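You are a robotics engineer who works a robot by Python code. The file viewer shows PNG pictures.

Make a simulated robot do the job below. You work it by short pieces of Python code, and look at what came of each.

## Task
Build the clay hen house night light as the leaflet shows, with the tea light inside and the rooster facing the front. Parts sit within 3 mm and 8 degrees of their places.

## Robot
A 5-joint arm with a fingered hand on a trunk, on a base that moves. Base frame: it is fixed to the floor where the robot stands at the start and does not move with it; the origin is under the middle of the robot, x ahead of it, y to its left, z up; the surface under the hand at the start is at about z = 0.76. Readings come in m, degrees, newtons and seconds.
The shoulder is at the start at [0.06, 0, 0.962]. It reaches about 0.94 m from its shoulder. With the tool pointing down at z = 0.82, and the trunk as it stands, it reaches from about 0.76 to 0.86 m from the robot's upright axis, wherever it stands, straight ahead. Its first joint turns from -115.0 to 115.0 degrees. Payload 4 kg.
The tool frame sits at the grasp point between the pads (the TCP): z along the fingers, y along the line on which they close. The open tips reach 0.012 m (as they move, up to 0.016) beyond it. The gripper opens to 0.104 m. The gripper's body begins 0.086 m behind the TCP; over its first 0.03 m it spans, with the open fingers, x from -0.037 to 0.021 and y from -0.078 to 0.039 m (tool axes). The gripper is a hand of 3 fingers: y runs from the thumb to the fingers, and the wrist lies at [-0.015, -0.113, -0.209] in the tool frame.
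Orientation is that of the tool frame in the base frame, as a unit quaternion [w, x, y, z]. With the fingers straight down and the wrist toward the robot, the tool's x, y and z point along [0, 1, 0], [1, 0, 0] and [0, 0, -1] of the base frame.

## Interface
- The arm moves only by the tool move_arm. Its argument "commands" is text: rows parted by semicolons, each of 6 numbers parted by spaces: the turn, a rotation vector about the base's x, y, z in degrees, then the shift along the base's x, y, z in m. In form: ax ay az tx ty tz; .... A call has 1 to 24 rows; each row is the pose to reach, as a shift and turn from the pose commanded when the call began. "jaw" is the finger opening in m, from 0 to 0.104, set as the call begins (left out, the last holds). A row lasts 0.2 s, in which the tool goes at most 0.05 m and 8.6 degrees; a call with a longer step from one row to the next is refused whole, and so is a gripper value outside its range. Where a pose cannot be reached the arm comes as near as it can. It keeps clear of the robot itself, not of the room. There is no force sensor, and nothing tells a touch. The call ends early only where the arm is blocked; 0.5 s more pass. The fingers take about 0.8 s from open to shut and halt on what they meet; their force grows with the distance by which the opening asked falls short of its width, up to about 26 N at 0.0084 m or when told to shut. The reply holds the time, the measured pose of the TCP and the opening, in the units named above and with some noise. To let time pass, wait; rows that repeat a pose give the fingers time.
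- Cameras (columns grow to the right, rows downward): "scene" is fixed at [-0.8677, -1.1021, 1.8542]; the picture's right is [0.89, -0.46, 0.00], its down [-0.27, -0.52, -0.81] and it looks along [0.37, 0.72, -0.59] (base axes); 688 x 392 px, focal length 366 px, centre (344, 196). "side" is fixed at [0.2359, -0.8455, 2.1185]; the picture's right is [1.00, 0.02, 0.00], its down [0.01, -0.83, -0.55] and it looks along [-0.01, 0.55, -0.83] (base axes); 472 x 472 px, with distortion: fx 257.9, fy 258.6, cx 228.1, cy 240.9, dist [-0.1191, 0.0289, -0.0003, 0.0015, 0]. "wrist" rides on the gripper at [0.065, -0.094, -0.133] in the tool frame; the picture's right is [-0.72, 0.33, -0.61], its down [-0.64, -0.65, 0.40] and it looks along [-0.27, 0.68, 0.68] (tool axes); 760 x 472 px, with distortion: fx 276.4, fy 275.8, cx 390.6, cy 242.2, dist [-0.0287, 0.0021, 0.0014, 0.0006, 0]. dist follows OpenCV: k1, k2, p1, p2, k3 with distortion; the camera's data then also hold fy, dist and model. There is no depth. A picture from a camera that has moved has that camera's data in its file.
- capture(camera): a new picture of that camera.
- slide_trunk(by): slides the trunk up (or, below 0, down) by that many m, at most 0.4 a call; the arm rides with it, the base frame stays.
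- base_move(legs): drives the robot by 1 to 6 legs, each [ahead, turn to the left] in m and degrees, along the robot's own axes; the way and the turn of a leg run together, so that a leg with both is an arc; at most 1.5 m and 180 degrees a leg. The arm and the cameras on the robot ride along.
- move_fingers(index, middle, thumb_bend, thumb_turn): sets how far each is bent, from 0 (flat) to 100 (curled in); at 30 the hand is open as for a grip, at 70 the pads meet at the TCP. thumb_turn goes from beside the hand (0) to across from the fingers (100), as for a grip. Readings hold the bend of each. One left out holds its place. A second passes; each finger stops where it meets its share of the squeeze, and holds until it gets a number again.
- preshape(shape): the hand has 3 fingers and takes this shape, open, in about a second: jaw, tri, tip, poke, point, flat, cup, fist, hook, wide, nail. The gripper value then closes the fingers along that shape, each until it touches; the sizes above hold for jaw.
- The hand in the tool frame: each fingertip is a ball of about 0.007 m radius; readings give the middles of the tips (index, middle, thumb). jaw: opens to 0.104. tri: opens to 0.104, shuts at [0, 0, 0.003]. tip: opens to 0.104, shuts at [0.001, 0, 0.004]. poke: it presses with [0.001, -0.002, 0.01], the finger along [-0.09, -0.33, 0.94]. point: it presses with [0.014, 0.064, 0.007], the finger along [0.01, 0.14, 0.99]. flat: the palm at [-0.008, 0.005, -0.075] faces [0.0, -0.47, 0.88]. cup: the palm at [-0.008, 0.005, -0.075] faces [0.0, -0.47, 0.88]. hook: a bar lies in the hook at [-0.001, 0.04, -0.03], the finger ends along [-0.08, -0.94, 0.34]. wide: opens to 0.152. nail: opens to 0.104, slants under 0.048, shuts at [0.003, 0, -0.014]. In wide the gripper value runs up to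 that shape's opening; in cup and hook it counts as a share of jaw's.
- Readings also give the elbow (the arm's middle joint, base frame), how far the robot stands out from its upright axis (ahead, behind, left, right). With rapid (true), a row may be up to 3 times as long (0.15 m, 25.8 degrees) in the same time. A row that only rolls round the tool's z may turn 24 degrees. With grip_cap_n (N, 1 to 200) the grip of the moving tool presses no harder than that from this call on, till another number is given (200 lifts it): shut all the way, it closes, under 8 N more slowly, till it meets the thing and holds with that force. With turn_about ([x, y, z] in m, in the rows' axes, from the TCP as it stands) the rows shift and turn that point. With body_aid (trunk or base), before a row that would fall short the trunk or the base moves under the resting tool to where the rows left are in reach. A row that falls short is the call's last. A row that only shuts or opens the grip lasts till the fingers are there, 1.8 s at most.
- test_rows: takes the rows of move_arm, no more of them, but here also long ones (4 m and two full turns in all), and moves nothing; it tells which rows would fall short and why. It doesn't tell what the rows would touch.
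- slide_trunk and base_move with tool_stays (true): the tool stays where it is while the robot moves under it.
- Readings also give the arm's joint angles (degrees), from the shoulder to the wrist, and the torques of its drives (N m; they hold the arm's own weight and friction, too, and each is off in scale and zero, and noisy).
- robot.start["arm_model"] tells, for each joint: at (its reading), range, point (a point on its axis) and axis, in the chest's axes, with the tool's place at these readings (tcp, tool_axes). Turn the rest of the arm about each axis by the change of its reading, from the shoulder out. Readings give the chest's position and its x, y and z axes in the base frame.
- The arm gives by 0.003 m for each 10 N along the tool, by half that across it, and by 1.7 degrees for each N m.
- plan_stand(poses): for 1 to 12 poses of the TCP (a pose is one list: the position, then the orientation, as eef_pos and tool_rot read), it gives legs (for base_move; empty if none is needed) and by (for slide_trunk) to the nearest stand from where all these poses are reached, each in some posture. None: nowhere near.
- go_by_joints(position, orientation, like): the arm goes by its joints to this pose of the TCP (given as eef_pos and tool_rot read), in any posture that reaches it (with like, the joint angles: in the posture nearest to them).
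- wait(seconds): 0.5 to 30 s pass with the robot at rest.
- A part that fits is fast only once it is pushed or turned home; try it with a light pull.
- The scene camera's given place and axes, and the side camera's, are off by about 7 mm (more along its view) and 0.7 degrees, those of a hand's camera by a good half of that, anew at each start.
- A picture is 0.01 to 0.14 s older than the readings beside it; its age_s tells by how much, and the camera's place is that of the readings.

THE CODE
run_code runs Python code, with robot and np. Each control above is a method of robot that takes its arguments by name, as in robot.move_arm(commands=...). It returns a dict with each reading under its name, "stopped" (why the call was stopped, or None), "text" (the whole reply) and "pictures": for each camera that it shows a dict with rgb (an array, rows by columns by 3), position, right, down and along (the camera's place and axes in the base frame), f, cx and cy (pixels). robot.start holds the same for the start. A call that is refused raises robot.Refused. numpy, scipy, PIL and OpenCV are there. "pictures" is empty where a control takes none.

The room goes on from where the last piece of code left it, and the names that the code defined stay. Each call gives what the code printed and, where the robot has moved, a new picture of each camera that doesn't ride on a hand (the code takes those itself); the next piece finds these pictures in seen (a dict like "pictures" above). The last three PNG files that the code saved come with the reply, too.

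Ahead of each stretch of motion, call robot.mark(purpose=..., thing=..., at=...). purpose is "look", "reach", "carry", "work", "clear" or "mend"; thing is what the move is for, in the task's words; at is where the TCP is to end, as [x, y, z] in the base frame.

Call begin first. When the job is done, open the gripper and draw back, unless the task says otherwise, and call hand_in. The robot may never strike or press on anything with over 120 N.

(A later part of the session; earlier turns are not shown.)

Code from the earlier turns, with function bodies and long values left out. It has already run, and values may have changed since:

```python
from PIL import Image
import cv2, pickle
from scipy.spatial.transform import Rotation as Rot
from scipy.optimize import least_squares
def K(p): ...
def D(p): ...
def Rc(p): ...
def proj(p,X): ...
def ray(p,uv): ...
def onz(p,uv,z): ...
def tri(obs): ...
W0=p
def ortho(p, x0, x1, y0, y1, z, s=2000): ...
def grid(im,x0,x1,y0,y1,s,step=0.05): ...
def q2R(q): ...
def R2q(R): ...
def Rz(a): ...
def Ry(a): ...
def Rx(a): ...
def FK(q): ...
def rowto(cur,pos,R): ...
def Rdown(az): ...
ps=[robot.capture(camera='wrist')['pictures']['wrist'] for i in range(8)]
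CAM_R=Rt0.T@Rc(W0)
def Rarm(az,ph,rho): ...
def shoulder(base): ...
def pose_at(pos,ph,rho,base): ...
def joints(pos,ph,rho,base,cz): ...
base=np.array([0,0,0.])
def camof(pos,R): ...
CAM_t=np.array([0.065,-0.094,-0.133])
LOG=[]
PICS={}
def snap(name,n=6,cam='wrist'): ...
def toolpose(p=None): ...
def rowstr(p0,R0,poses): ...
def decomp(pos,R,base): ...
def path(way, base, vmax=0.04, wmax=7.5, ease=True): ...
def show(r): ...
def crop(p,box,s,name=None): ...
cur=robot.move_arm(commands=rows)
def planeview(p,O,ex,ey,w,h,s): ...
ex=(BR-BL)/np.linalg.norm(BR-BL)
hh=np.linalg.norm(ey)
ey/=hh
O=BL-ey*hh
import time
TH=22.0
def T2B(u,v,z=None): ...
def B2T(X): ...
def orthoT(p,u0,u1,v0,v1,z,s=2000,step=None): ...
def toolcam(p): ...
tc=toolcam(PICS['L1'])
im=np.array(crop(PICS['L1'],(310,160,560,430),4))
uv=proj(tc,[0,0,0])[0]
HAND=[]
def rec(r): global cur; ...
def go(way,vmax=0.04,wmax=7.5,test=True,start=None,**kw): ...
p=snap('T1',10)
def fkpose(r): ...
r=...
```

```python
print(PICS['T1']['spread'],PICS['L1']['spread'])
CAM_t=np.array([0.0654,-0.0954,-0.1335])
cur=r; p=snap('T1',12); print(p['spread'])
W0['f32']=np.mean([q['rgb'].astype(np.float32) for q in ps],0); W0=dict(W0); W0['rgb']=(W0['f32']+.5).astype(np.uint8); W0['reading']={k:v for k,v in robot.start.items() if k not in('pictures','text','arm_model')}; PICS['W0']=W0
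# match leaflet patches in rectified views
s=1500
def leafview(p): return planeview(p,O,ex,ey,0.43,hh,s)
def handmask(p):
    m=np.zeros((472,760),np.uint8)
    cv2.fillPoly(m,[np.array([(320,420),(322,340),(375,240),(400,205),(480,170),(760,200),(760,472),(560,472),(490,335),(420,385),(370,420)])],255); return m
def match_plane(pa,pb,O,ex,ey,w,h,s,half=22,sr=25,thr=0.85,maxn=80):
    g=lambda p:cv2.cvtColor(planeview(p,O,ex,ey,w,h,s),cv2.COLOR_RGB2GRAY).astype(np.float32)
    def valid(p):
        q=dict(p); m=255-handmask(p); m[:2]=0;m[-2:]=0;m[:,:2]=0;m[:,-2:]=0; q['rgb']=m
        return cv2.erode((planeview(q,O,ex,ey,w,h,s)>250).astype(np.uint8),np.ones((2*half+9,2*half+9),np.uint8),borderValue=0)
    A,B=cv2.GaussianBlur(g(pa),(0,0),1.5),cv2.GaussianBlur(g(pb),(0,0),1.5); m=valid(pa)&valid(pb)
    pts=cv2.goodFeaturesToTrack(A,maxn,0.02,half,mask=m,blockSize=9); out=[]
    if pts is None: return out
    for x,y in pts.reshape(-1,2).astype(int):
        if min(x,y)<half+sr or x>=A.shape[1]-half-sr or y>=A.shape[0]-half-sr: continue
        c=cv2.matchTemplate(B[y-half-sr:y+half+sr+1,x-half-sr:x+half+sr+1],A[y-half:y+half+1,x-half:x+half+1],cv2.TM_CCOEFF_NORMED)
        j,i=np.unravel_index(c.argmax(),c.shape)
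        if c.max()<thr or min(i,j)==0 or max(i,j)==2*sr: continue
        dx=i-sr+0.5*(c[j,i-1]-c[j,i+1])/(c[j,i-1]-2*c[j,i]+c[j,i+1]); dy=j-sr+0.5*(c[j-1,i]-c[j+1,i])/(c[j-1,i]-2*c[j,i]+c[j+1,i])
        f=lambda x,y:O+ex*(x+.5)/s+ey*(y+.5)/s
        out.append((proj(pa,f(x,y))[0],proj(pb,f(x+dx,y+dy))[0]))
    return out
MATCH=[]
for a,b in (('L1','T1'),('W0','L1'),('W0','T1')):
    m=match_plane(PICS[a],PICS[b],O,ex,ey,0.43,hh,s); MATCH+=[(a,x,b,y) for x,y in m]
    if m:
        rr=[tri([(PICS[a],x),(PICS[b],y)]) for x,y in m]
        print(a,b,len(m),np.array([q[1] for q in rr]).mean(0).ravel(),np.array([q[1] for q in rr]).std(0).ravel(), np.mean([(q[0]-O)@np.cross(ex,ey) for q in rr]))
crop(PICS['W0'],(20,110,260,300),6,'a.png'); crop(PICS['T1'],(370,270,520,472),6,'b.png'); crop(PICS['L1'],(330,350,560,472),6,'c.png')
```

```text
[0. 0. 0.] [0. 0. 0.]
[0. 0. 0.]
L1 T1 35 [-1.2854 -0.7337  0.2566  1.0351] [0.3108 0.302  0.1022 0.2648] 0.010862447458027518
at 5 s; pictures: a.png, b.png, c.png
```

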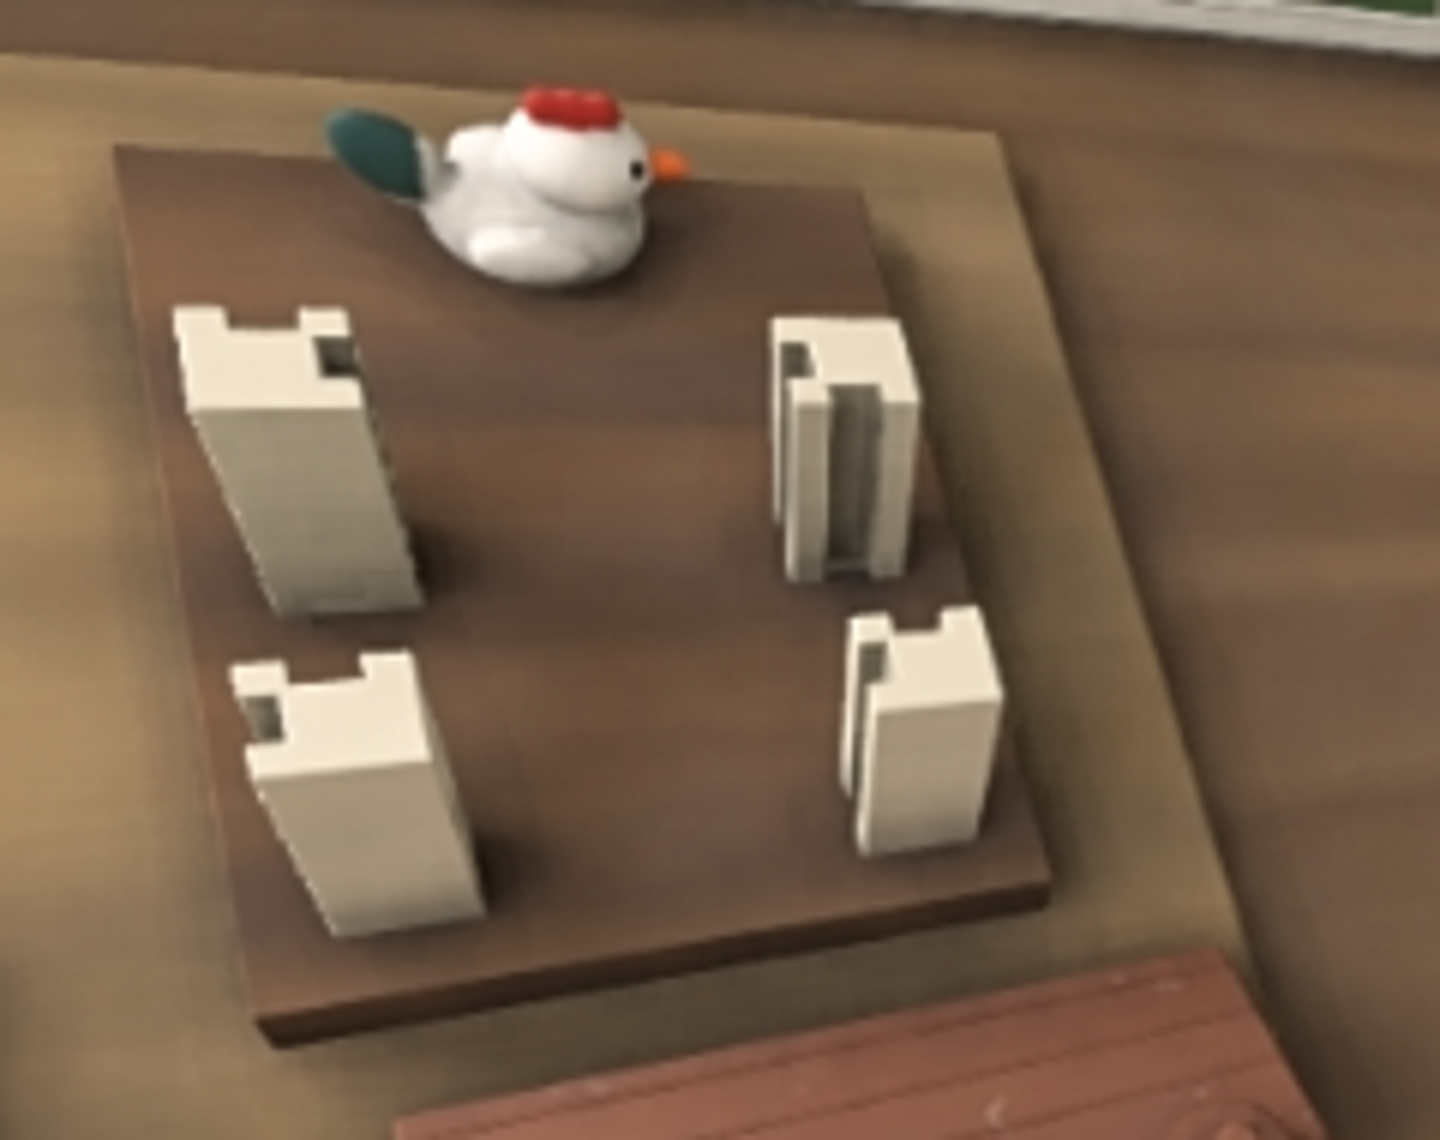

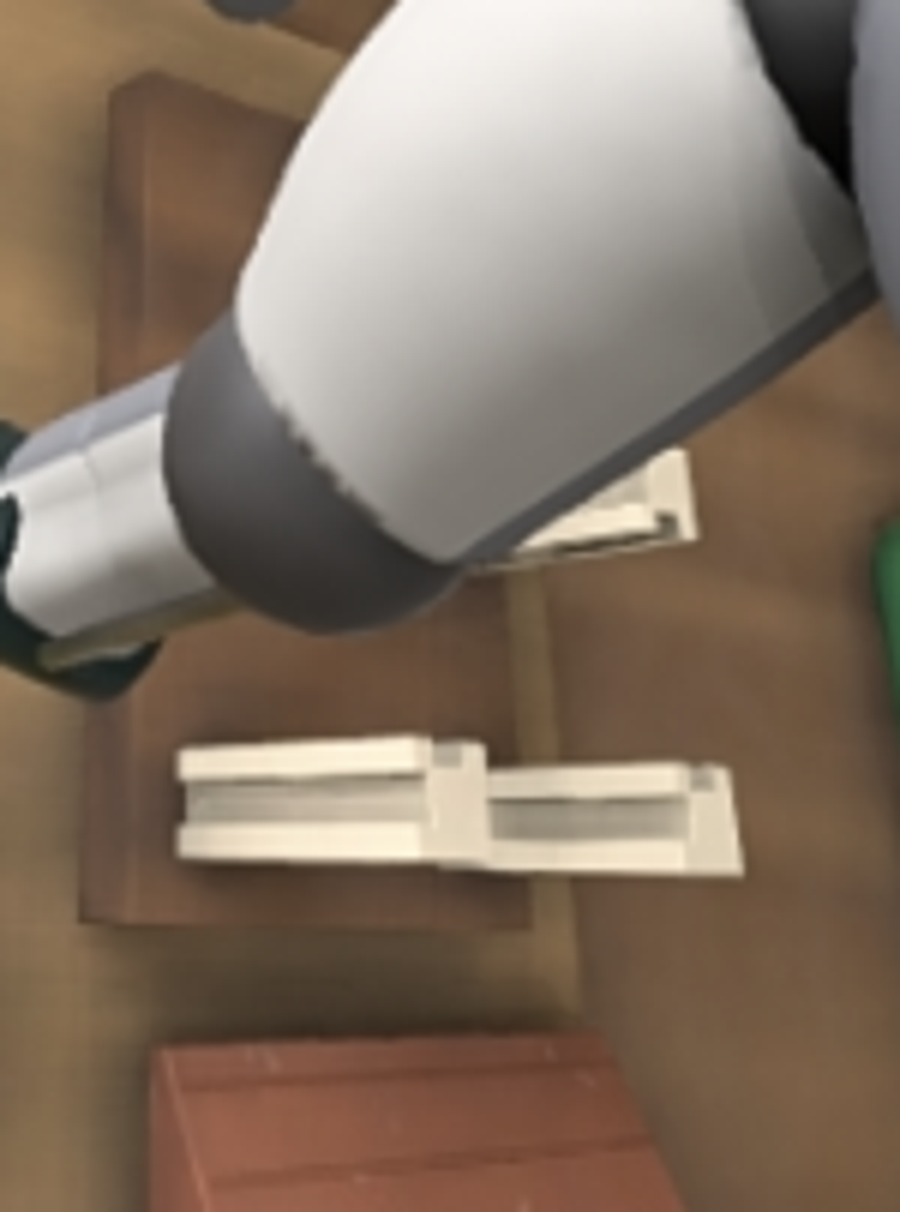

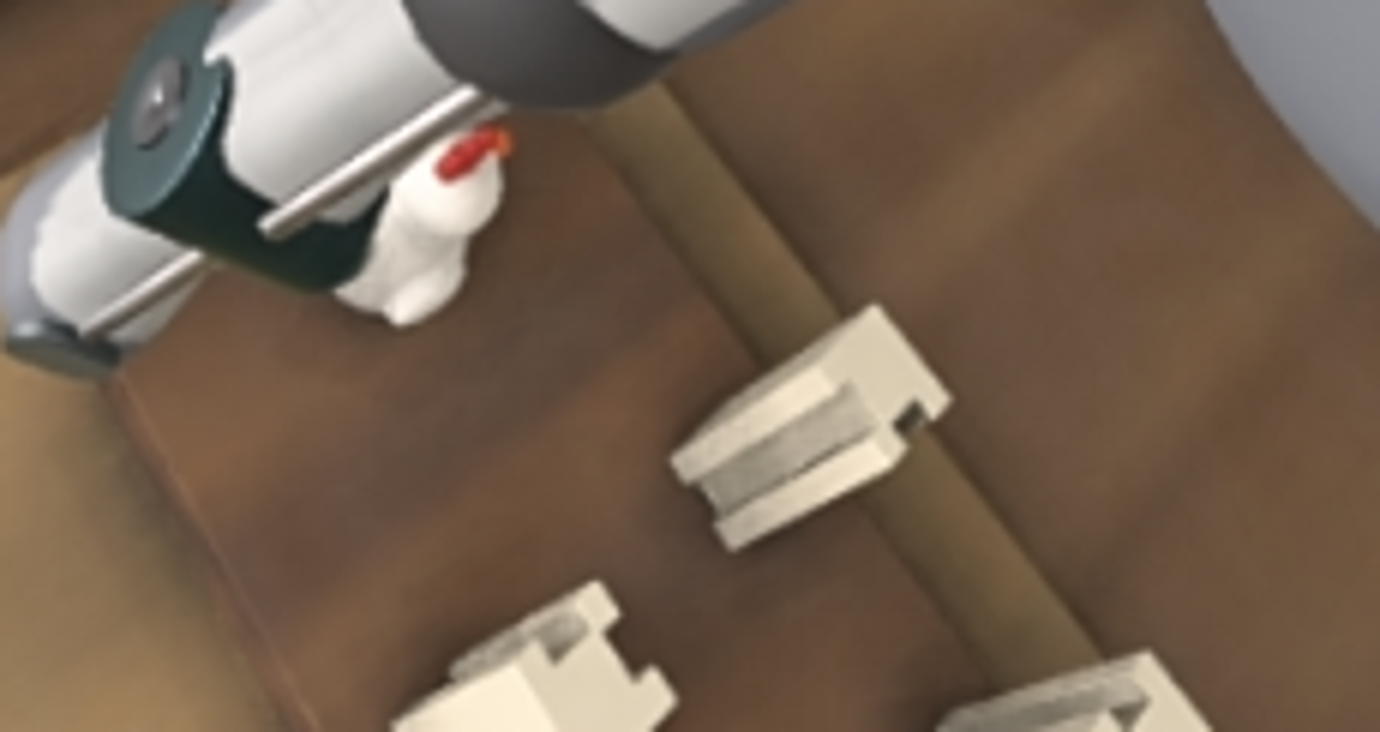

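```python
OBS=[] # (point name, picture, uv)
def add(pic,box,s,d):
    for k,(x,y) in d.items():
        for o in list(OBS):
            if o[0]==k and o[1]==pic: OBS.remove(o)
        OBS.append((k,pic,(box[0]+x/s-.5,box[1]+y/s-.5)))
add('W0',(20,110),6,dict(rkFL=(114,145),rkNL=(256,1018),rkNLb=(277,1049),D_fl=(772,319),D_fr=(899,319),D_nr=(919,402),D_nl=(792,404),D_nlb=(790,581),
 C_fl=(174,310),C_fr=(347,311),C_nr=(362,405),A_fl=(231,665),A_fr=(412,652),A_nl=(255,779),A_nr=(432,760),A_nlb=(333,936),B_fl=(850,617),B_fr=(977,606),B_nr=(1002,697),B_nl=(875,711),roofFL=(395,1122),roofFR=(1219,951),comb=(572,100)))
add('T1',(370,270),6,dict(rkFL=(160,70),rkNL=(128,925),rkNLb=(80,920),D_fr=(686,450),D_nr=(697,540),A_fl=(418,736),A_fr=(484,744),A_nr=(488,868),A_nl=(423,863),A_nlb=(180,857),B_fl=(684,763),B_fr=(730,767),B_nr=(744,877),B_nl=(685,872),roofFL=(165,1046),roofFR=(597,1032)))
add('L1',(330,350),6,dict(D_fr=(876,304),D_nr=(952,399),D_nl=(888,468),D_fl=(820,368),D_nlb=(732,551),C_fr=(597,579),C_nr=(678,700),C_fl=(530,645),B_fr=(1148,651),rkFL=(118,372),comb=(468,153)))
for i,(a,x,b,y) in enumerate(MATCH[::2]): OBS+= [('m%d'%i,a,tuple(x)),('m%d'%i,b,tuple(y))]
HE=np.zeros(6); DP={}
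def adj(p,he,dp=np.zeros(6)):
    t,R=toolpose(p); R=Rot.from_rotvec(np.radians(dp[3:])).as_matrix()@R; t=t+dp[:3]/1000
    Rm=R@Rot.from_rotvec(np.radians(he[3:])).as_matrix()@CAM_R
    c=dict(p); c.update(position=t+R@(CAM_t+he[:3]/1000),right=Rm[:,0],down=Rm[:,1],along=Rm[:,2]); return c
def tcam(he=None):
    he=HE if he is None else he
    Rm=Rot.from_rotvec(np.radians(he[3:])).as_matrix()@CAM_R
    c=dict(W0); c.update(position=CAM_t+he[:3]/1000,right=Rm[:,0],down=Rm[:,1],along=Rm[:,2]); return c
def cam(n): return adj(PICS[n],HE,DP.get(n,np.zeros(6)))
TIPS=[([0.0063,0.058,0.0032],(310+366/4-.5,160+302/4-.5)),([-0.0111,0.0588,0.0044],(310+430/4-.5,160+357/4-.5))]
def BA():
    global HE,DP,PT
    cnt={}
    for k,n,uv in OBS: cnt.setdefault(k,[]).append((n,uv))
    names=[k for k in cnt if len(cnt[k])>1]; pics=sorted({n for k in names for n,_ in cnt[k]})
    X0=np.array([tri([(cam(n),uv) for n,uv in cnt[k]])[0] for k in names])*1000
    idx={n:([i for i,k in enumerate(names) for m,uv in cnt[k] if m==n],np.array([uv for k in names for m,uv in cnt[k] if m==n])) for n in pics}
    def res(x):
        he=x[:6];dp=x[6:6+6*len(pics)].reshape(-1,6);X=x[6+6*len(pics):].reshape(-1,3)/1000
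        r=[he/np.array([2.5]*3+[.3]*3),(dp/np.array([.5]*3+[.1]*3)).ravel()]
        for j,n in enumerate(pics): r.append(((proj(adj(PICS[n],he,dp[j]),X[idx[n][0]])-idx[n][1])/.4).ravel())
        r.append(((proj(tcam(he),[t[0] for t in TIPS])-np.array([t[1] for t in TIPS]))/1.0).ravel())
        return np.concatenate(r)
    s=least_squares(res,np.r_[HE,np.zeros(6*len(pics)),X0.ravel()],loss='soft_l1',f_scale=2)
    HE=s.x[:6]; DP.update({n:s.x[6+6*j:12+6*j] for j,n in enumerate(pics)}); PT={k:s.x[6+6*len(pics)+3*i:][:3]/1000 for i,k in enumerate(names)}
    C=np.linalg.inv(s.jac.T@s.jac); print('HE',HE,'sd',np.sqrt(np.diag(C))[:6],'rms',np.sqrt(np.mean(s.fun**2)))
    for n in pics: print(n,DP[n].round(2))
BA()
for k in PT:
    if k[0]!='m': print(k,B2T(PT[k]))
for z in (0.785,0.79,0.795): 
    e=onz(cam('T1'),[(260+x/12-.5,290+y/12-.5) for x,y in [(572,276),(785,505),(570,740),(356,520),(700,318),(720,668),(410,670)]],z)
    A=np.c_[2*e[:,:2],np.ones(len(e))];s_=np.linalg.lstsq(A,(e[:,:2]**2).sum(1),rcond=None)[0];print(z,s_[:2],2*np.sqrt(s_[2]+s_[:2]@s_[:2]))
```

```text
HE [ 2.4616 -0.7973 -2.8371 -0.0496  0.3683  0.4911] sd [1.0768 1.795  1.6914 0.1967 0.1742 0.1389] rms 1.321741468844027
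L1 [ 0.19  0.2   0.45  0.   -0.1  -0.1 ]
T1 [-0.43 -0.28 -0.41  0.    0.06 -0.04]
W0 [ 0.21  0.08 -0.03  0.02  0.06  0.06]
rkFL [ 0.7316 -0.378   0.7883]
rkNL [ 0.5672 -0.3722  0.7821]
rkNLb [ 0.5673 -0.3722  0.7668]
D_fl [ 0.6526 -0.4559  0.8458]
D_fr [ 0.6528 -0.474   0.845 ]
D_nr [ 0.635  -0.4731  0.845 ]
D_nl [ 0.6358 -0.4551  0.8445]
D_nlb [ 0.6358 -0.4549  0.7837]
C_fl [ 0.6552 -0.3869  0.8473]
C_fr [ 0.6554 -0.4039  0.8442]
C_nr [ 0.6376 -0.4031  0.8451]
A_fl [ 0.5954 -0.384   0.8462]
A_fr [ 0.595  -0.4019  0.8449]
A_nl [ 0.5773 -0.3837  0.8459]
A_nr [ 0.5768 -0.401   0.8446]
A_nlb [ 0.5779 -0.3828  0.7842]
B_fl [ 0.5925 -0.4538  0.8474]
B_fr [ 0.5927 -0.4716  0.8452]
B_nr [ 0.5744 -0.4708  0.8455]
B_nl [ 0.5753 -0.4533  0.8451]
roofFL [ 0.5474 -0.3842  0.7769]
roofFR [ 0.5434 -0.5075  0.7753]
comb [ 0.7156 -0.4389  0.8253]
0.785 [0.7004 0.0007] 0.03868023068007388
0.79 [0.6986 0.002 ] 0.03799546380087599
0.795 [0.6967 0.0033] 0.037310696921654146
at 5 s; pictures: none, as the robot has not moved
```

```python
robot.mark(purpose='reach',thing='tea light',at=[0.699,0.003,0.785])
go([[0.699,0.003,0.825,53,0]],jaw=0.06); time.sleep(0.6)
p=snap('T2',10); print(toolpose(p)[0]); crop(p,(0,0,760,472),2,'a.png'); print(cur['fingertips'])
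uv=proj(cam('T2'),[0.699,0.002,0.79])[0].astype(int); print(uv); crop(p,(uv[0]-60,uv[1]-50,uv[0]+60,uv[1]+50),10,'b.png')
```

```text
t 6.7 pos [0.6967, 0.0033, 0.8264] q [-0.002, 0.716, 0.698, 0.001] w 0.0604 bend [47.0, 47.0, 47.0, 100.0] J [1.1, 33.9, 0.0, 94.0, 0.0, 15.1, 0.3] tau [1.21, -16.5, -0.13, -9.76, 0.05, -0.96, 0.12] base [-0.0044, 0.0011, 0.2] chest [0.0005, -0.0003, 0.9626]  
cam-tool [0.6983 0.0042 0.8244] [-0.95 52.85  0.41] rows 4
[0.6983 0.0042 0.8244]
[[0.0061, 0.037, 0.0043], [-0.0112, 0.0368, 0.0045], [-0.0001, -0.0371, 0.0028]]
[360 311]
at 7 s; pictures: scene, side, a.png, b.png
```

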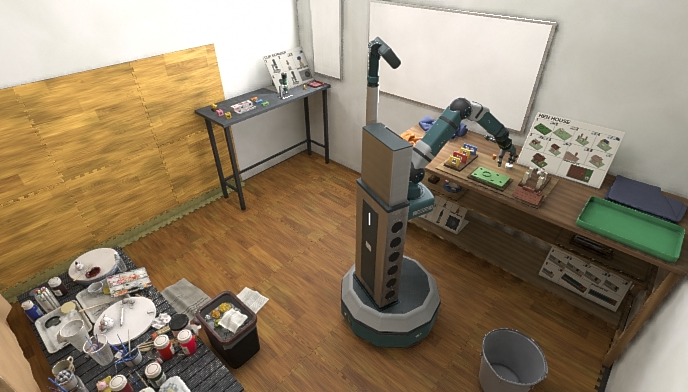

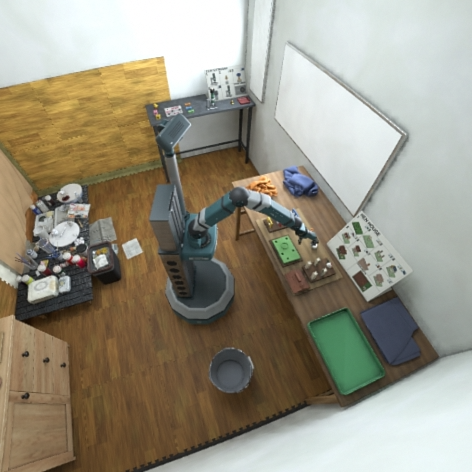

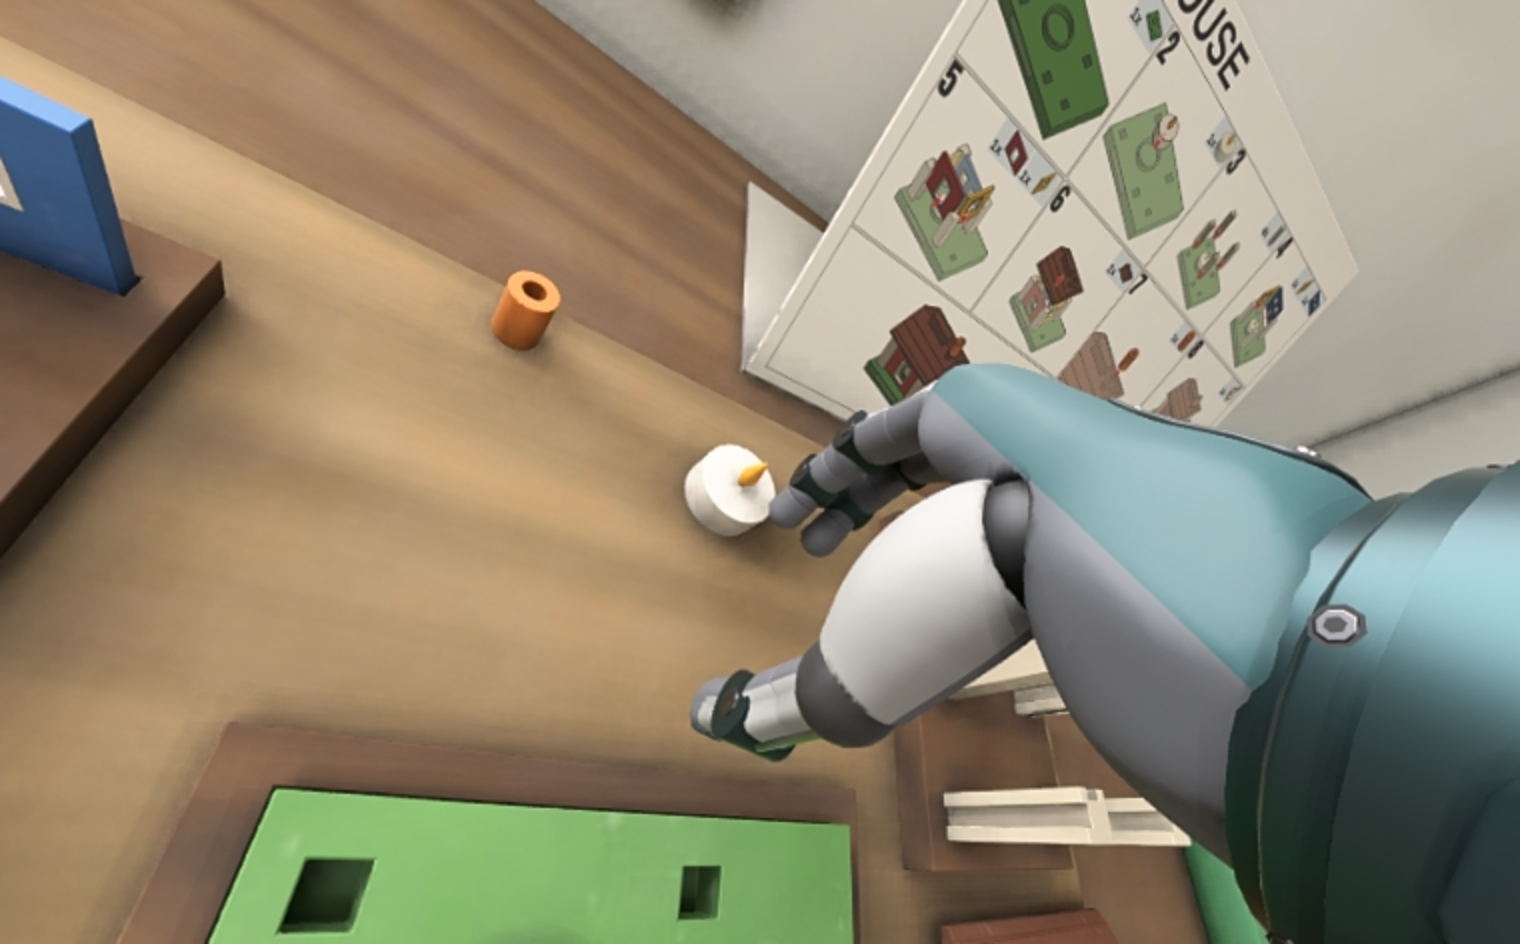

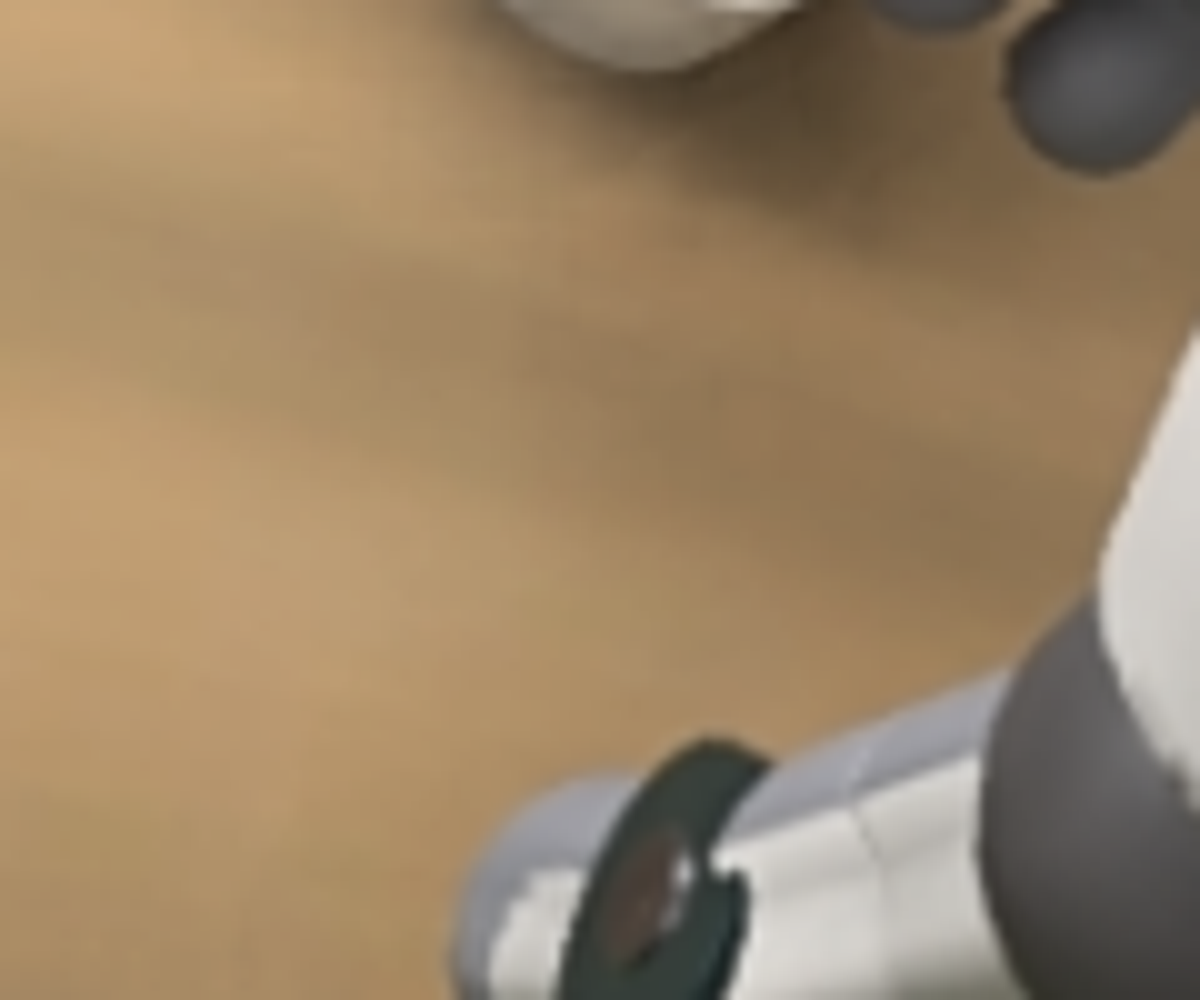

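```python
D3=snap('D3',10,'side'); S3=snap('S3',10,'scene')
a=crop(PICS['D2'],(250,190,350,310),7); b=crop(D3,(250,190,350,310),7)
im=Image.new('RGB',(1400,840)); im.paste(a,(0,0)); im.paste(b,(700,0)); im.save('a.png')
p=snap('T2b',10); print(np.abs(p['f32']-PICS['T2']['f32']).max(), toolpose(p)[0])
crop(p,(325,205,405,285),12,'b.png')
a=orthoT(cam('T1'),0.5,0.85,-0.45,0.02,0.768,1600,0.05);b=orthoT(cam('T2'),0.5,0.85,-0.45,0.02,0.768,1600,0.05)
Image.fromarray(np.hstack([a,b])).save('c.png')
```

```text
2.0 [0.6983 0.0042 0.8244]
at 7 s; pictures: a.png, b.png, c.png
```

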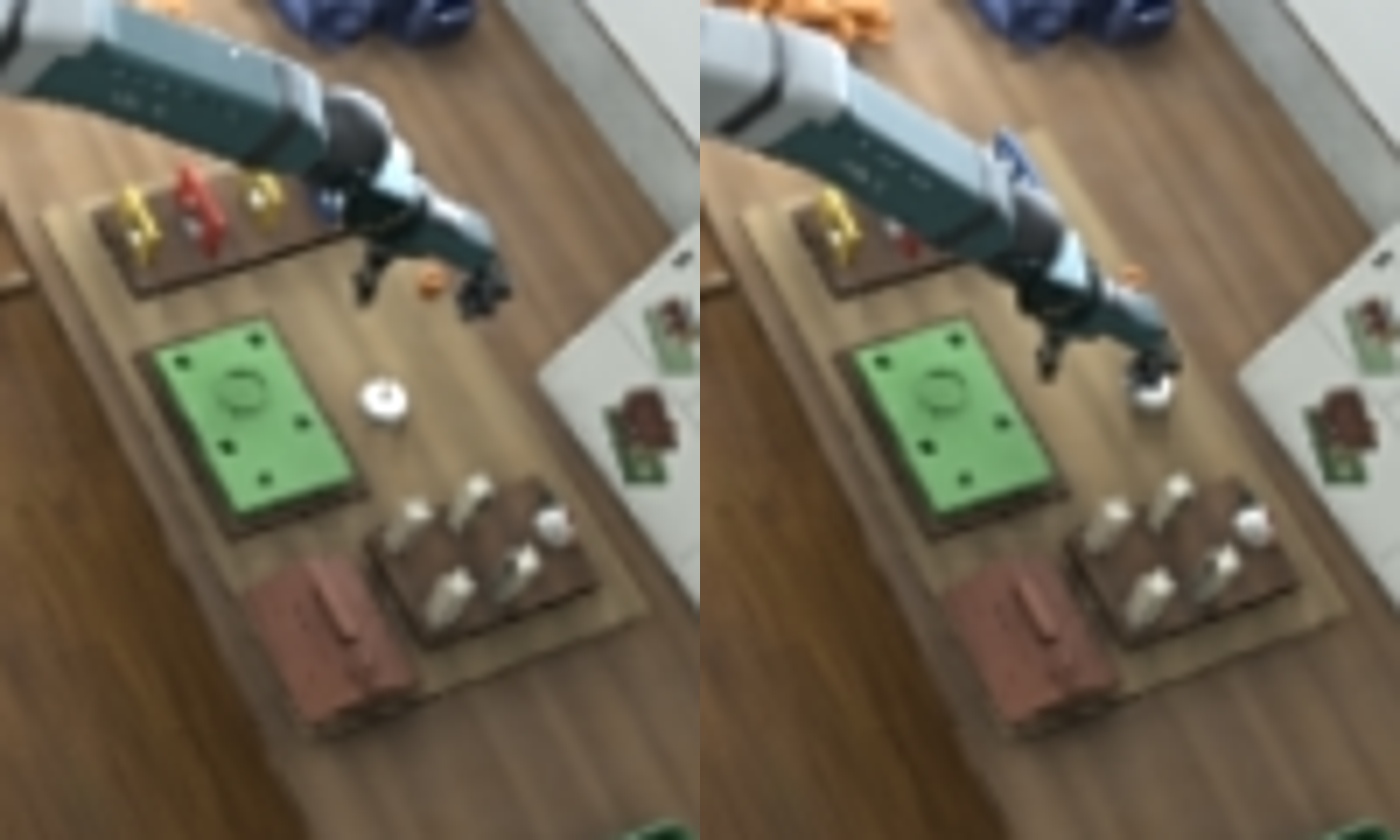

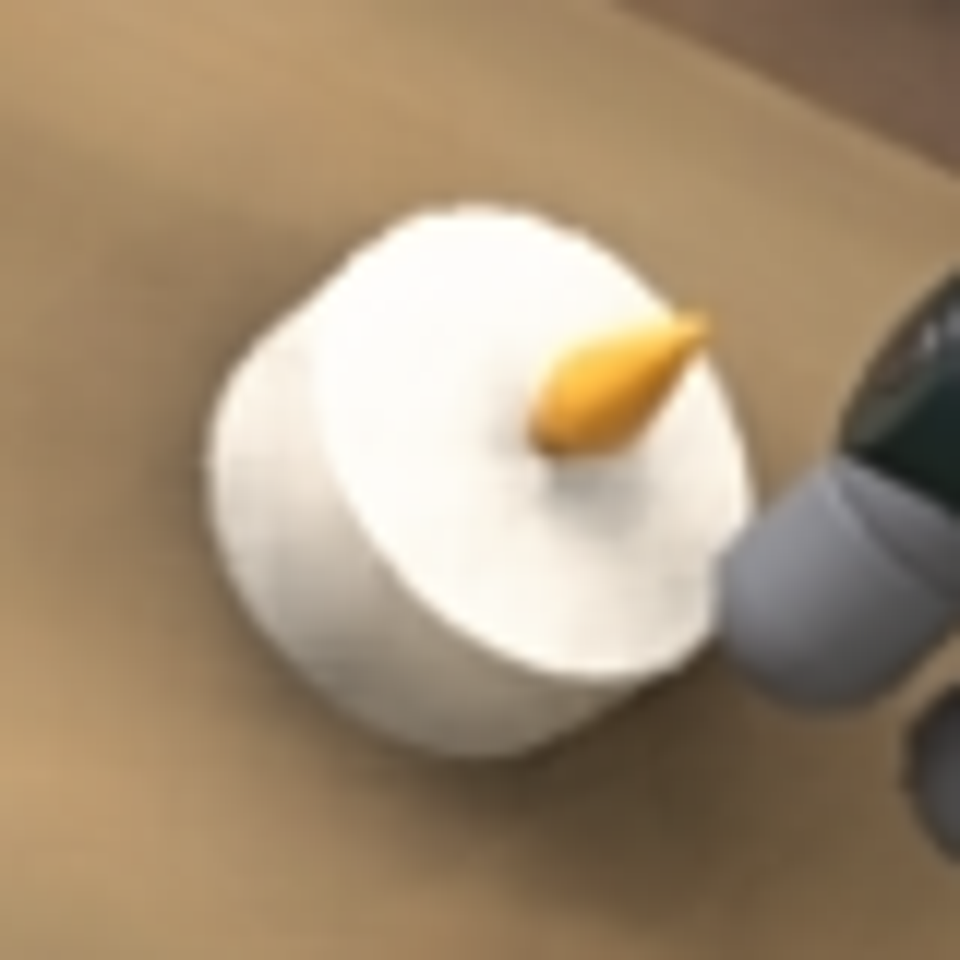

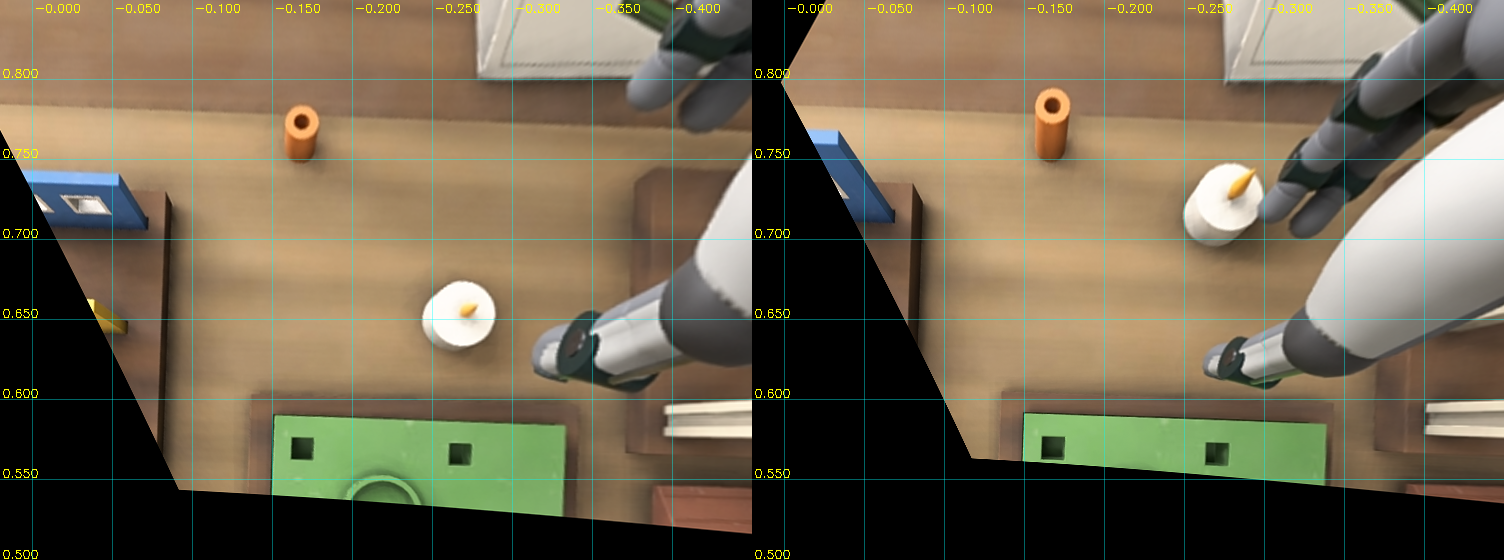

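```python
from scipy.ndimage import map_coordinates, gaussian_filter1d
def fproj(c,X):
    Xc=(np.asarray(X)-np.array(c['position']))@np.array([c['right'],c['down'],c['along']]).T; k=D(c)
    x=Xc[:,0]/Xc[:,2];y=Xc[:,1]/Xc[:,2];r2=x*x+y*y;g=1+k[0]*r2+k[1]*r2*r2
    return np.c_[c['f']*(x*g+2*k[2]*x*y+k[3]*(r2+2*x*x))+c['cx'],c.get('fy',c['f'])*(y*g+k[2]*(r2+2*y*y)+2*k[3]*x*y)+c['cy']]
def seg(a,b,n=None,m=0.12):
    a=np.array(a,float);b=np.array(b,float); t=np.linspace(m,1-m,n or 6)[:,None]
    return a+(b-a)*t, np.tile((b-a)/np.linalg.norm(b-a),(len(t),1))
def arc(c,r,a0=0,a1=360,n=24,R=np.eye(3)):
    a=np.radians(np.linspace(a0,a1,n,endpoint=(a1-a0)<360))
    return np.array(c)+r*np.c_[np.cos(a),np.sin(a),0*a]@R.T, np.c_[-np.sin(a),np.cos(a),0*a]@R.T
def cat(L): return np.vstack([l[0] for l in L]),np.vstack([l[1] for l in L])
def edges_find(c,X,T,sr=3,minG=6,mask=None):
    uv=fproj(c,X); t=fproj(c,X+T*1e-4)-uv; t/=np.linalg.norm(t,axis=1,keepdims=True); n=np.c_[-t[:,1],t[:,0]]
    o=np.arange(-sr-2,sr+2.01,.25); prof=0
    for w in (-.8,0,.8):
        q=uv[:,None]+n[:,None]*o[None,:,None]+t[:,None]*w
        prof=prof+np.stack([map_coordinates(c['f32'][...,k],[q[...,1],q[...,0]],order=1,mode='nearest') for k in range(3)],-1)/3
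    g=np.linalg.norm(gaussian_filter1d(prof,2.2,axis=1,order=1),axis=2)*4
    gw=g*np.exp(-.5*(o/(sr*1.0))**2); gw[:,np.abs(o)>sr]=0
    loc=np.zeros_like(g,bool); loc[:,1:-1]=(g[:,1:-1]>=g[:,:-2])&(g[:,1:-1]>=g[:,2:]); gw[~loc]=0
    i=np.clip(gw.argmax(1),1,len(o)-2); k=np.arange(len(i))
    d=o[i]+.25*.5*(g[k,i-1]-g[k,i+1])/(g[k,i-1]-2*g[k,i]+g[k,i+1]-1e-9)
    H_,W_=c['f32'].shape[:2]
    ok=(gw.max(1)>0)&(g[k,i]>minG)&(uv[:,0]>3)&(uv[:,0]<W_-4)&(uv[:,1]>3)&(uv[:,1]<H_-4)&((X-c['position'])@c['along']>0.03)
    if mask is not None: ok&=mask[np.clip(uv[:,1],0,H_-1).astype(int),np.clip(uv[:,0],0,W_-1).astype(int)]==0
    return uv+n*d[:,None],n,ok
def fit(model,x0,sig,cams,srs=(5,3,2,1.5),minG=6,masks=None,verbose=True):
    # model(x,name)->(points,tangents); cams: dict name->camera
    x=np.array(x0,float);x0=x.copy();sig=np.array(sig,float)
    for sr in srs:
        E={n:edges_find(c,*model(x,n),sr,minG,(masks or {}).get(n)) for n,c in cams.items()}
        def res(z):
            x=x0+z*sig
            return np.concatenate([z]+[(((fproj(c,model(x,n)[0])-E[n][0])*E[n][1]).sum(1)[E[n][2]])/.4 for n,c in cams.items()])
        s=least_squares(res,(x-x0)/sig,loss='cauchy',f_scale=1.5); x=x0+s.x*sig
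    sd=np.sqrt(np.diag(np.linalg.pinv(s.jac.T@s.jac)))*sig
    if verbose: print('fit',x,'\n sd',sd,'n',len(s.fun)-len(x),'med px',np.median(np.abs(s.fun[len(x):]))*.4)
    return x
def overlay(c,X,s=8,pad=15,box=None,name=None,col=(255,0,0)):
    uv=fproj(c,X); H_,W_=c['rgb'].shape[:2]
    if box is None:
        ins=uv[(uv[:,0]>0)&(uv[:,0]<W_)&(uv[:,1]>0)&(uv[:,1]<H_)]
        box=(max(0,int(ins[:,0].min()-pad)),max(0,int(ins[:,1].min()-pad)),min(W_,int(ins[:,0].max()+pad)),min(H_,int(ins[:,1].max()+pad)))
    s=min(s,int(1500/(box[2]-box[0])),int(1150/(box[3]-box[1])))
    im=np.array(crop(c,box,s))
    for u,v in uv:
        if abs(u)<2000 and abs(v)<2000: cv2.circle(im,(int((u+.5-box[0])*s*8),int((v+.5-box[1])*s*8)),12,col,-1,cv2.LINE_AA,3)
    if name: Image.fromarray(im).save(name); print(name,box,s)
    return im
def frame(u,v,z,yaw): return T2B(u,v,z),Rz(TH+yaw)
def xf(F,PT_): return F[0]+PT_[0]@F[1].T,PT_[1]@F[1].T
def rect(cx,cy,a,b,z,n=4,sides='nflr',m=0.15):
    P={'n':((cx-a,cy-b,z),(cx-a,cy+b,z)),'f':((cx+a,cy-b,z),(cx+a,cy+b,z)),'l':((cx-a,cy+b,z),(cx+a,cy+b,z)),'r':((cx-a,cy-b,z),(cx+a,cy-b,z))}
    return cat([seg(*P[k],n,m) for k in sides])
# plate: x=[u,v,z,yaw, a(hole u),b(hole v),hole half, plate half u, left, right]
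def m_plate(x,n=None):
    L=[rect(su*x[4],sv*x[5],x[6],x[6],0,4,m=.25) for su in(1,-1) for sv in(1,-1)]
    L+=[seg((x[7],x[8],0),(x[7],-x[9],0),20,.03),seg((-x[7],x[8],0),(x[7],x[8],0),14,.03),seg((-x[7],-x[9],0),(x[7],-x[9],0),14,.03)]
    return xf(frame(*x[:4]),cat(L))
h=B2T(tri([(cam('T1'),(334/2,845/2)),(cam('T2'),(328/2,893/2))])[0]);h2=B2T(tri([(cam('T1'),(583/2,853/2)),(cam('T2'),(699/2,892/2))])[0]);print(h,h2)
xp=fit(m_plate,[(h[0]+h2[0])/2-0.037,(h[1]+h2[1])/2,(h[2]+h2[2])/2,-2,0.037,(h[1]-h2[1])/2,0.006,0.057,0.065,0.105],[.005,.005,.005,2,1e-5,.003,.002,.004,.005,.008],{n:cam(n) for n in('T1','T2')},srs=(8,5,3,2))
overlay(cam('T1'),m_plate(xp)[0],name='a.png');overlay(cam('T2'),m_plate(xp)[0],name='b.png')
```

```text
[ 0.569  -0.1686  0.7576] [ 0.5673 -0.2597  0.7862]
fit [ 0.5311 -0.2116  0.7658 -2.0833  0.037   0.0445  0.0073  0.0584  0.0623  0.105 ] 
 sd [0.0003 0.0008 0.0027 0.065  0.     0.0006 0.0001 0.0003 0.0008 0.008 ] n 90 med px 0.3755855464237235
a.png (108, 374, 356, 472) 6
b.png (94, 380, 418, 472) 4
at 7 s; pictures: a.png, b.png
```

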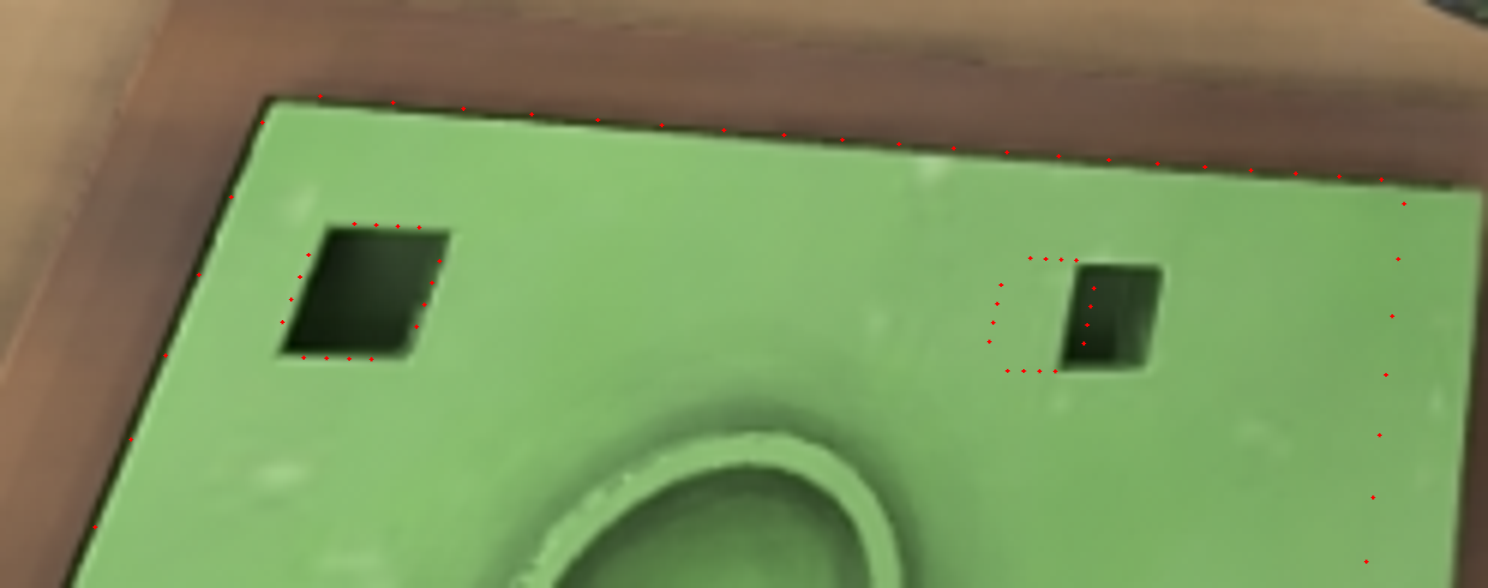

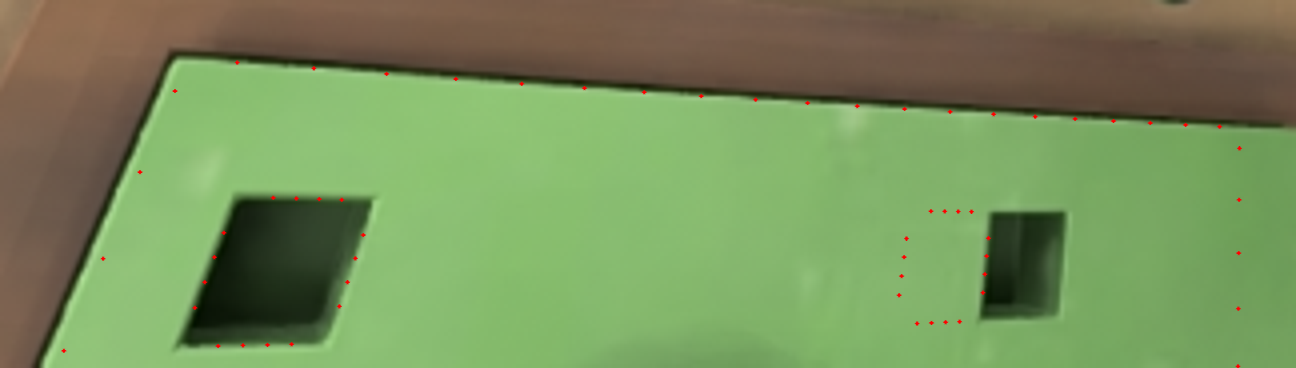

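```python
add('T1',(108,374),6,dict(plFL=(272,101),hBL_fl=(327,227),hBL_fr=(451,231),hBL_nr=(409,357),hBL_nl=(278,354),hBR_fl=(1076,265),hBR_fr=(1163,267),hBR_nr=(1145,369),hBR_nl=(1059,370),plFR=(1482,191)))
add('T2',(94,380),4,dict(plFL=(175,58),hBL_fl=(234,196),hBL_fr=(377,198),hBL_nr=(328,345),hBL_nl=(175,349),hBR_fl=(989,212),hBR_fr=(1067,212),hBR_nr=(1059,317),hBR_nl=(980,319)))
add('T1',(0,0),2,dict(wrFR=(259.5,429),blue_fr=(190.5,382),chim=(483,422),stand=(685,277)))
add('T2',(0,0),2,dict(wrFR=(220.5,261),blue_fr=(91.5,119),chim=(534,289),stand=(750,182),plFR=(850,826),A_nlb=(947,839),A_nr=(1111,844),roofFL=(950,926),roofFR=(1101,909)))
nl_=np.cross(ex,ey); O2=O+nl_*0.011
def leafmatch(a,b,k=20):
    m=match_plane(cam(a),cam(b),O2,ex,ey,0.43,hh,1500,sr=14)
    m=m[:k]
    for i,(x,y) in enumerate(m): OBS.extend([('m%s%s%d'%(a,b,i),a,tuple(x)),('m%s%s%d'%(a,b,i),b,tuple(y))])
    print(a,b,len(m))
leafmatch('T1','T2',15);leafmatch('L1','T2',15);leafmatch('W0','L1');leafmatch('W0','T2')
BA()
def report(th=1.0):
    for k,n,uv in OBS:
        if k in PT:
            e=proj(cam(n),PT[k])[0]-uv
            if np.abs(e).max()>th: print('res',k,n,e.round(2))
report()
for k in PT:
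    if k[0]!='m': print(k,B2T(PT[k]))
```

```text
T1 T2 15
L1 T2 15
W0 L1 2
W0 T2 0
HE [ 2.3046 -0.7209 -2.333  -0.1357  0.4575  0.5162] sd [1.0038 1.6659 1.5669 0.163  0.1556 0.1358] rms 0.9914034497579957
L1 [ 0.42  0.25  0.56  0.02 -0.12 -0.07]
T1 [-0.03  0.28 -0.52 -0.05  0.05 -0.09]
T2 [-0.55 -0.66  0.22  0.06  0.    0.01]
W0 [ 0.13  0.04 -0.25 -0.    0.06  0.08]
res C_fl W0 [ 0.94 -1.52]
res rkFL T1 [1.16 2.43]
res C_fl L1 [-0.54  2.67]
res rkFL L1 [-0.61 -5.55]
rkFL [ 0.7328 -0.3784  0.7874]
rkNL [ 0.5681 -0.3725  0.7806]
rkNLb [ 0.5682 -0.3725  0.7653]
D_fl [ 0.6535 -0.4563  0.8448]
D_fr [ 0.6537 -0.4744  0.844 ]
D_nr [ 0.6358 -0.4736  0.844 ]
D_nl [ 0.6366 -0.4556  0.8435]
D_nlb [ 0.6368 -0.4553  0.7826]
C_fl [ 0.656  -0.3872  0.8463]
C_fr [ 0.6563 -0.4042  0.8433]
C_nr [ 0.6384 -0.4034  0.8441]
A_fl [ 0.5962 -0.3843  0.8449]
A_fr [ 0.5958 -0.4022  0.8437]
A_nl [ 0.5781 -0.384   0.8446]
A_nr [ 0.5779 -0.4014  0.8425]
A_nlb [ 0.5791 -0.3831  0.7816]
B_fl [ 0.5933 -0.4542  0.8462]
B_fr [ 0.5934 -0.472   0.8441]
B_nr [ 0.5751 -0.4713  0.8443]
B_nl [ 0.576  -0.4537  0.8439]
roofFL [ 0.5483 -0.3845  0.7758]
roofFR [ 0.5443 -0.5076  0.7758]
comb [ 0.7166 -0.4393  0.8245]
plFL [ 0.5906 -0.1516  0.7949]
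hBL_fl [ 0.5783 -0.161   0.7938]
hBL_fr [ 0.578  -0.1738  0.7947]
hBL_nr [ 0.5654 -0.1733  0.7956]
hBL_nl [ 0.5659 -0.1605  0.7969]
hBR_fl [ 0.5745 -0.2536  0.7862]
hBR_fr [ 0.5741 -0.2664  0.7874]
hBR_nr [ 0.5613 -0.2654  0.7882]
hBR_nl [ 0.5616 -0.2536  0.7857]
plFR [ 0.5846 -0.3205  0.7878]
wrFR [ 0.7232 -0.0869  0.7831]
blue_fr [ 0.7095 -0.0743  0.8302]
chim [ 0.7562 -0.1665  0.7955]
stand [ 0.9859 -0.2757  0.7662]
at 7 s; pictures: none, as the robot has not moved
```

```python
OBS=[o for o in OBS if (o[0],o[1]) not in (('rkFL','L1'),('C_fl','L1'),('rkFL','T1'))]
BA(); report()
xp=fit(m_plate,[0.533,-0.215,0.788,-2,0.037,0.047,0.0065,0.056,0.065,0.108],[.005,.005,.005,2,1e-5,.003,.002,.004,.005,.008],{n:cam(n) for n in('T1','T2')},srs=(5,3,2))
def cyl_edges(c,ctr,r,h,R=np.eye(3),top=True):
    d=R.T@(np.array(c['position'])-ctr); a=np.degrees(np.arctan2(d[1],d[0])); b=np.degrees(np.arccos(r/np.hypot(d[0],d[1])))
    L=[arc(ctr+R@[0,0,h],r,0,360,30,R),arc(ctr,r,a-b+8,a+b-8,14,R)]
    for s_ in(-1,1):
        e=R@np.array([np.cos(np.radians(a+s_*b)),np.sin(np.radians(a+s_*b)),0])*r; L.append(seg(ctr+e,ctr+e+R@[0,0,h],4,.2))
    return cat(L)
CC={n:cam(n) for n in('T1','T2')}
def m_tea(x,n): return cyl_edges(CC[n],np.r_[x[0:2] if n=='T1' else x[2:4],x[4]],x[5],x[6])
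c2=onz(cam('T2'),(325+535/12-.5,205+440/12-.5),0.784)[0];print(c2)
xt=fit(m_tea,[0.700,0.001,c2[0],c2[1],0.766,0.019,0.018],[.005]*4+[.002,.001,.003],CC,srs=(3,2,1.5))
overlay(CC['T1'],m_tea(xt,'T1')[0],name='a.png',s=12);overlay(CC['T2'],m_tea(xt,'T2')[0],name='b.png',s=12)
```

```text
HE [ 1.9057 -0.3216 -2.4212 -0.0756  0.5258  0.4757] sd [1.0051 1.6526 1.5614 0.1609 0.1565 0.1345] rms 0.43954864463664484
L1 [ 0.39  0.12  0.51  0.03 -0.08 -0.03]
T1 [ 0.03  0.29 -0.49 -0.05  0.05 -0.1 ]
T2 [-0.58 -0.53  0.21  0.06  0.01 -0.  ]
W0 [ 0.11  0.07 -0.23 -0.02  0.02  0.08]
fit [ 0.5328 -0.2125  0.7868 -2.0642  0.037   0.0461  0.0065  0.0561  0.0631  0.1071] 
 sd [0.0001 0.0002 0.0006 0.0352 0.     0.0001 0.     0.0001 0.0002 0.0003] n 123 med px 0.1260378681045028
[0.7627 0.0188 0.784 ]
fit [0.7025 0.0001 0.7644 0.018  0.7673 0.0191 0.0156] 
 sd [0.0006 0.0004 0.0014 0.0005 0.0018 0.0001 0.0003] n 98 med px 0.09261042276606463
a.png (269, 297, 340, 367) 12
b.png (327, 206, 401, 282) 12
at 7 s; pictures: a.png, b.png
```

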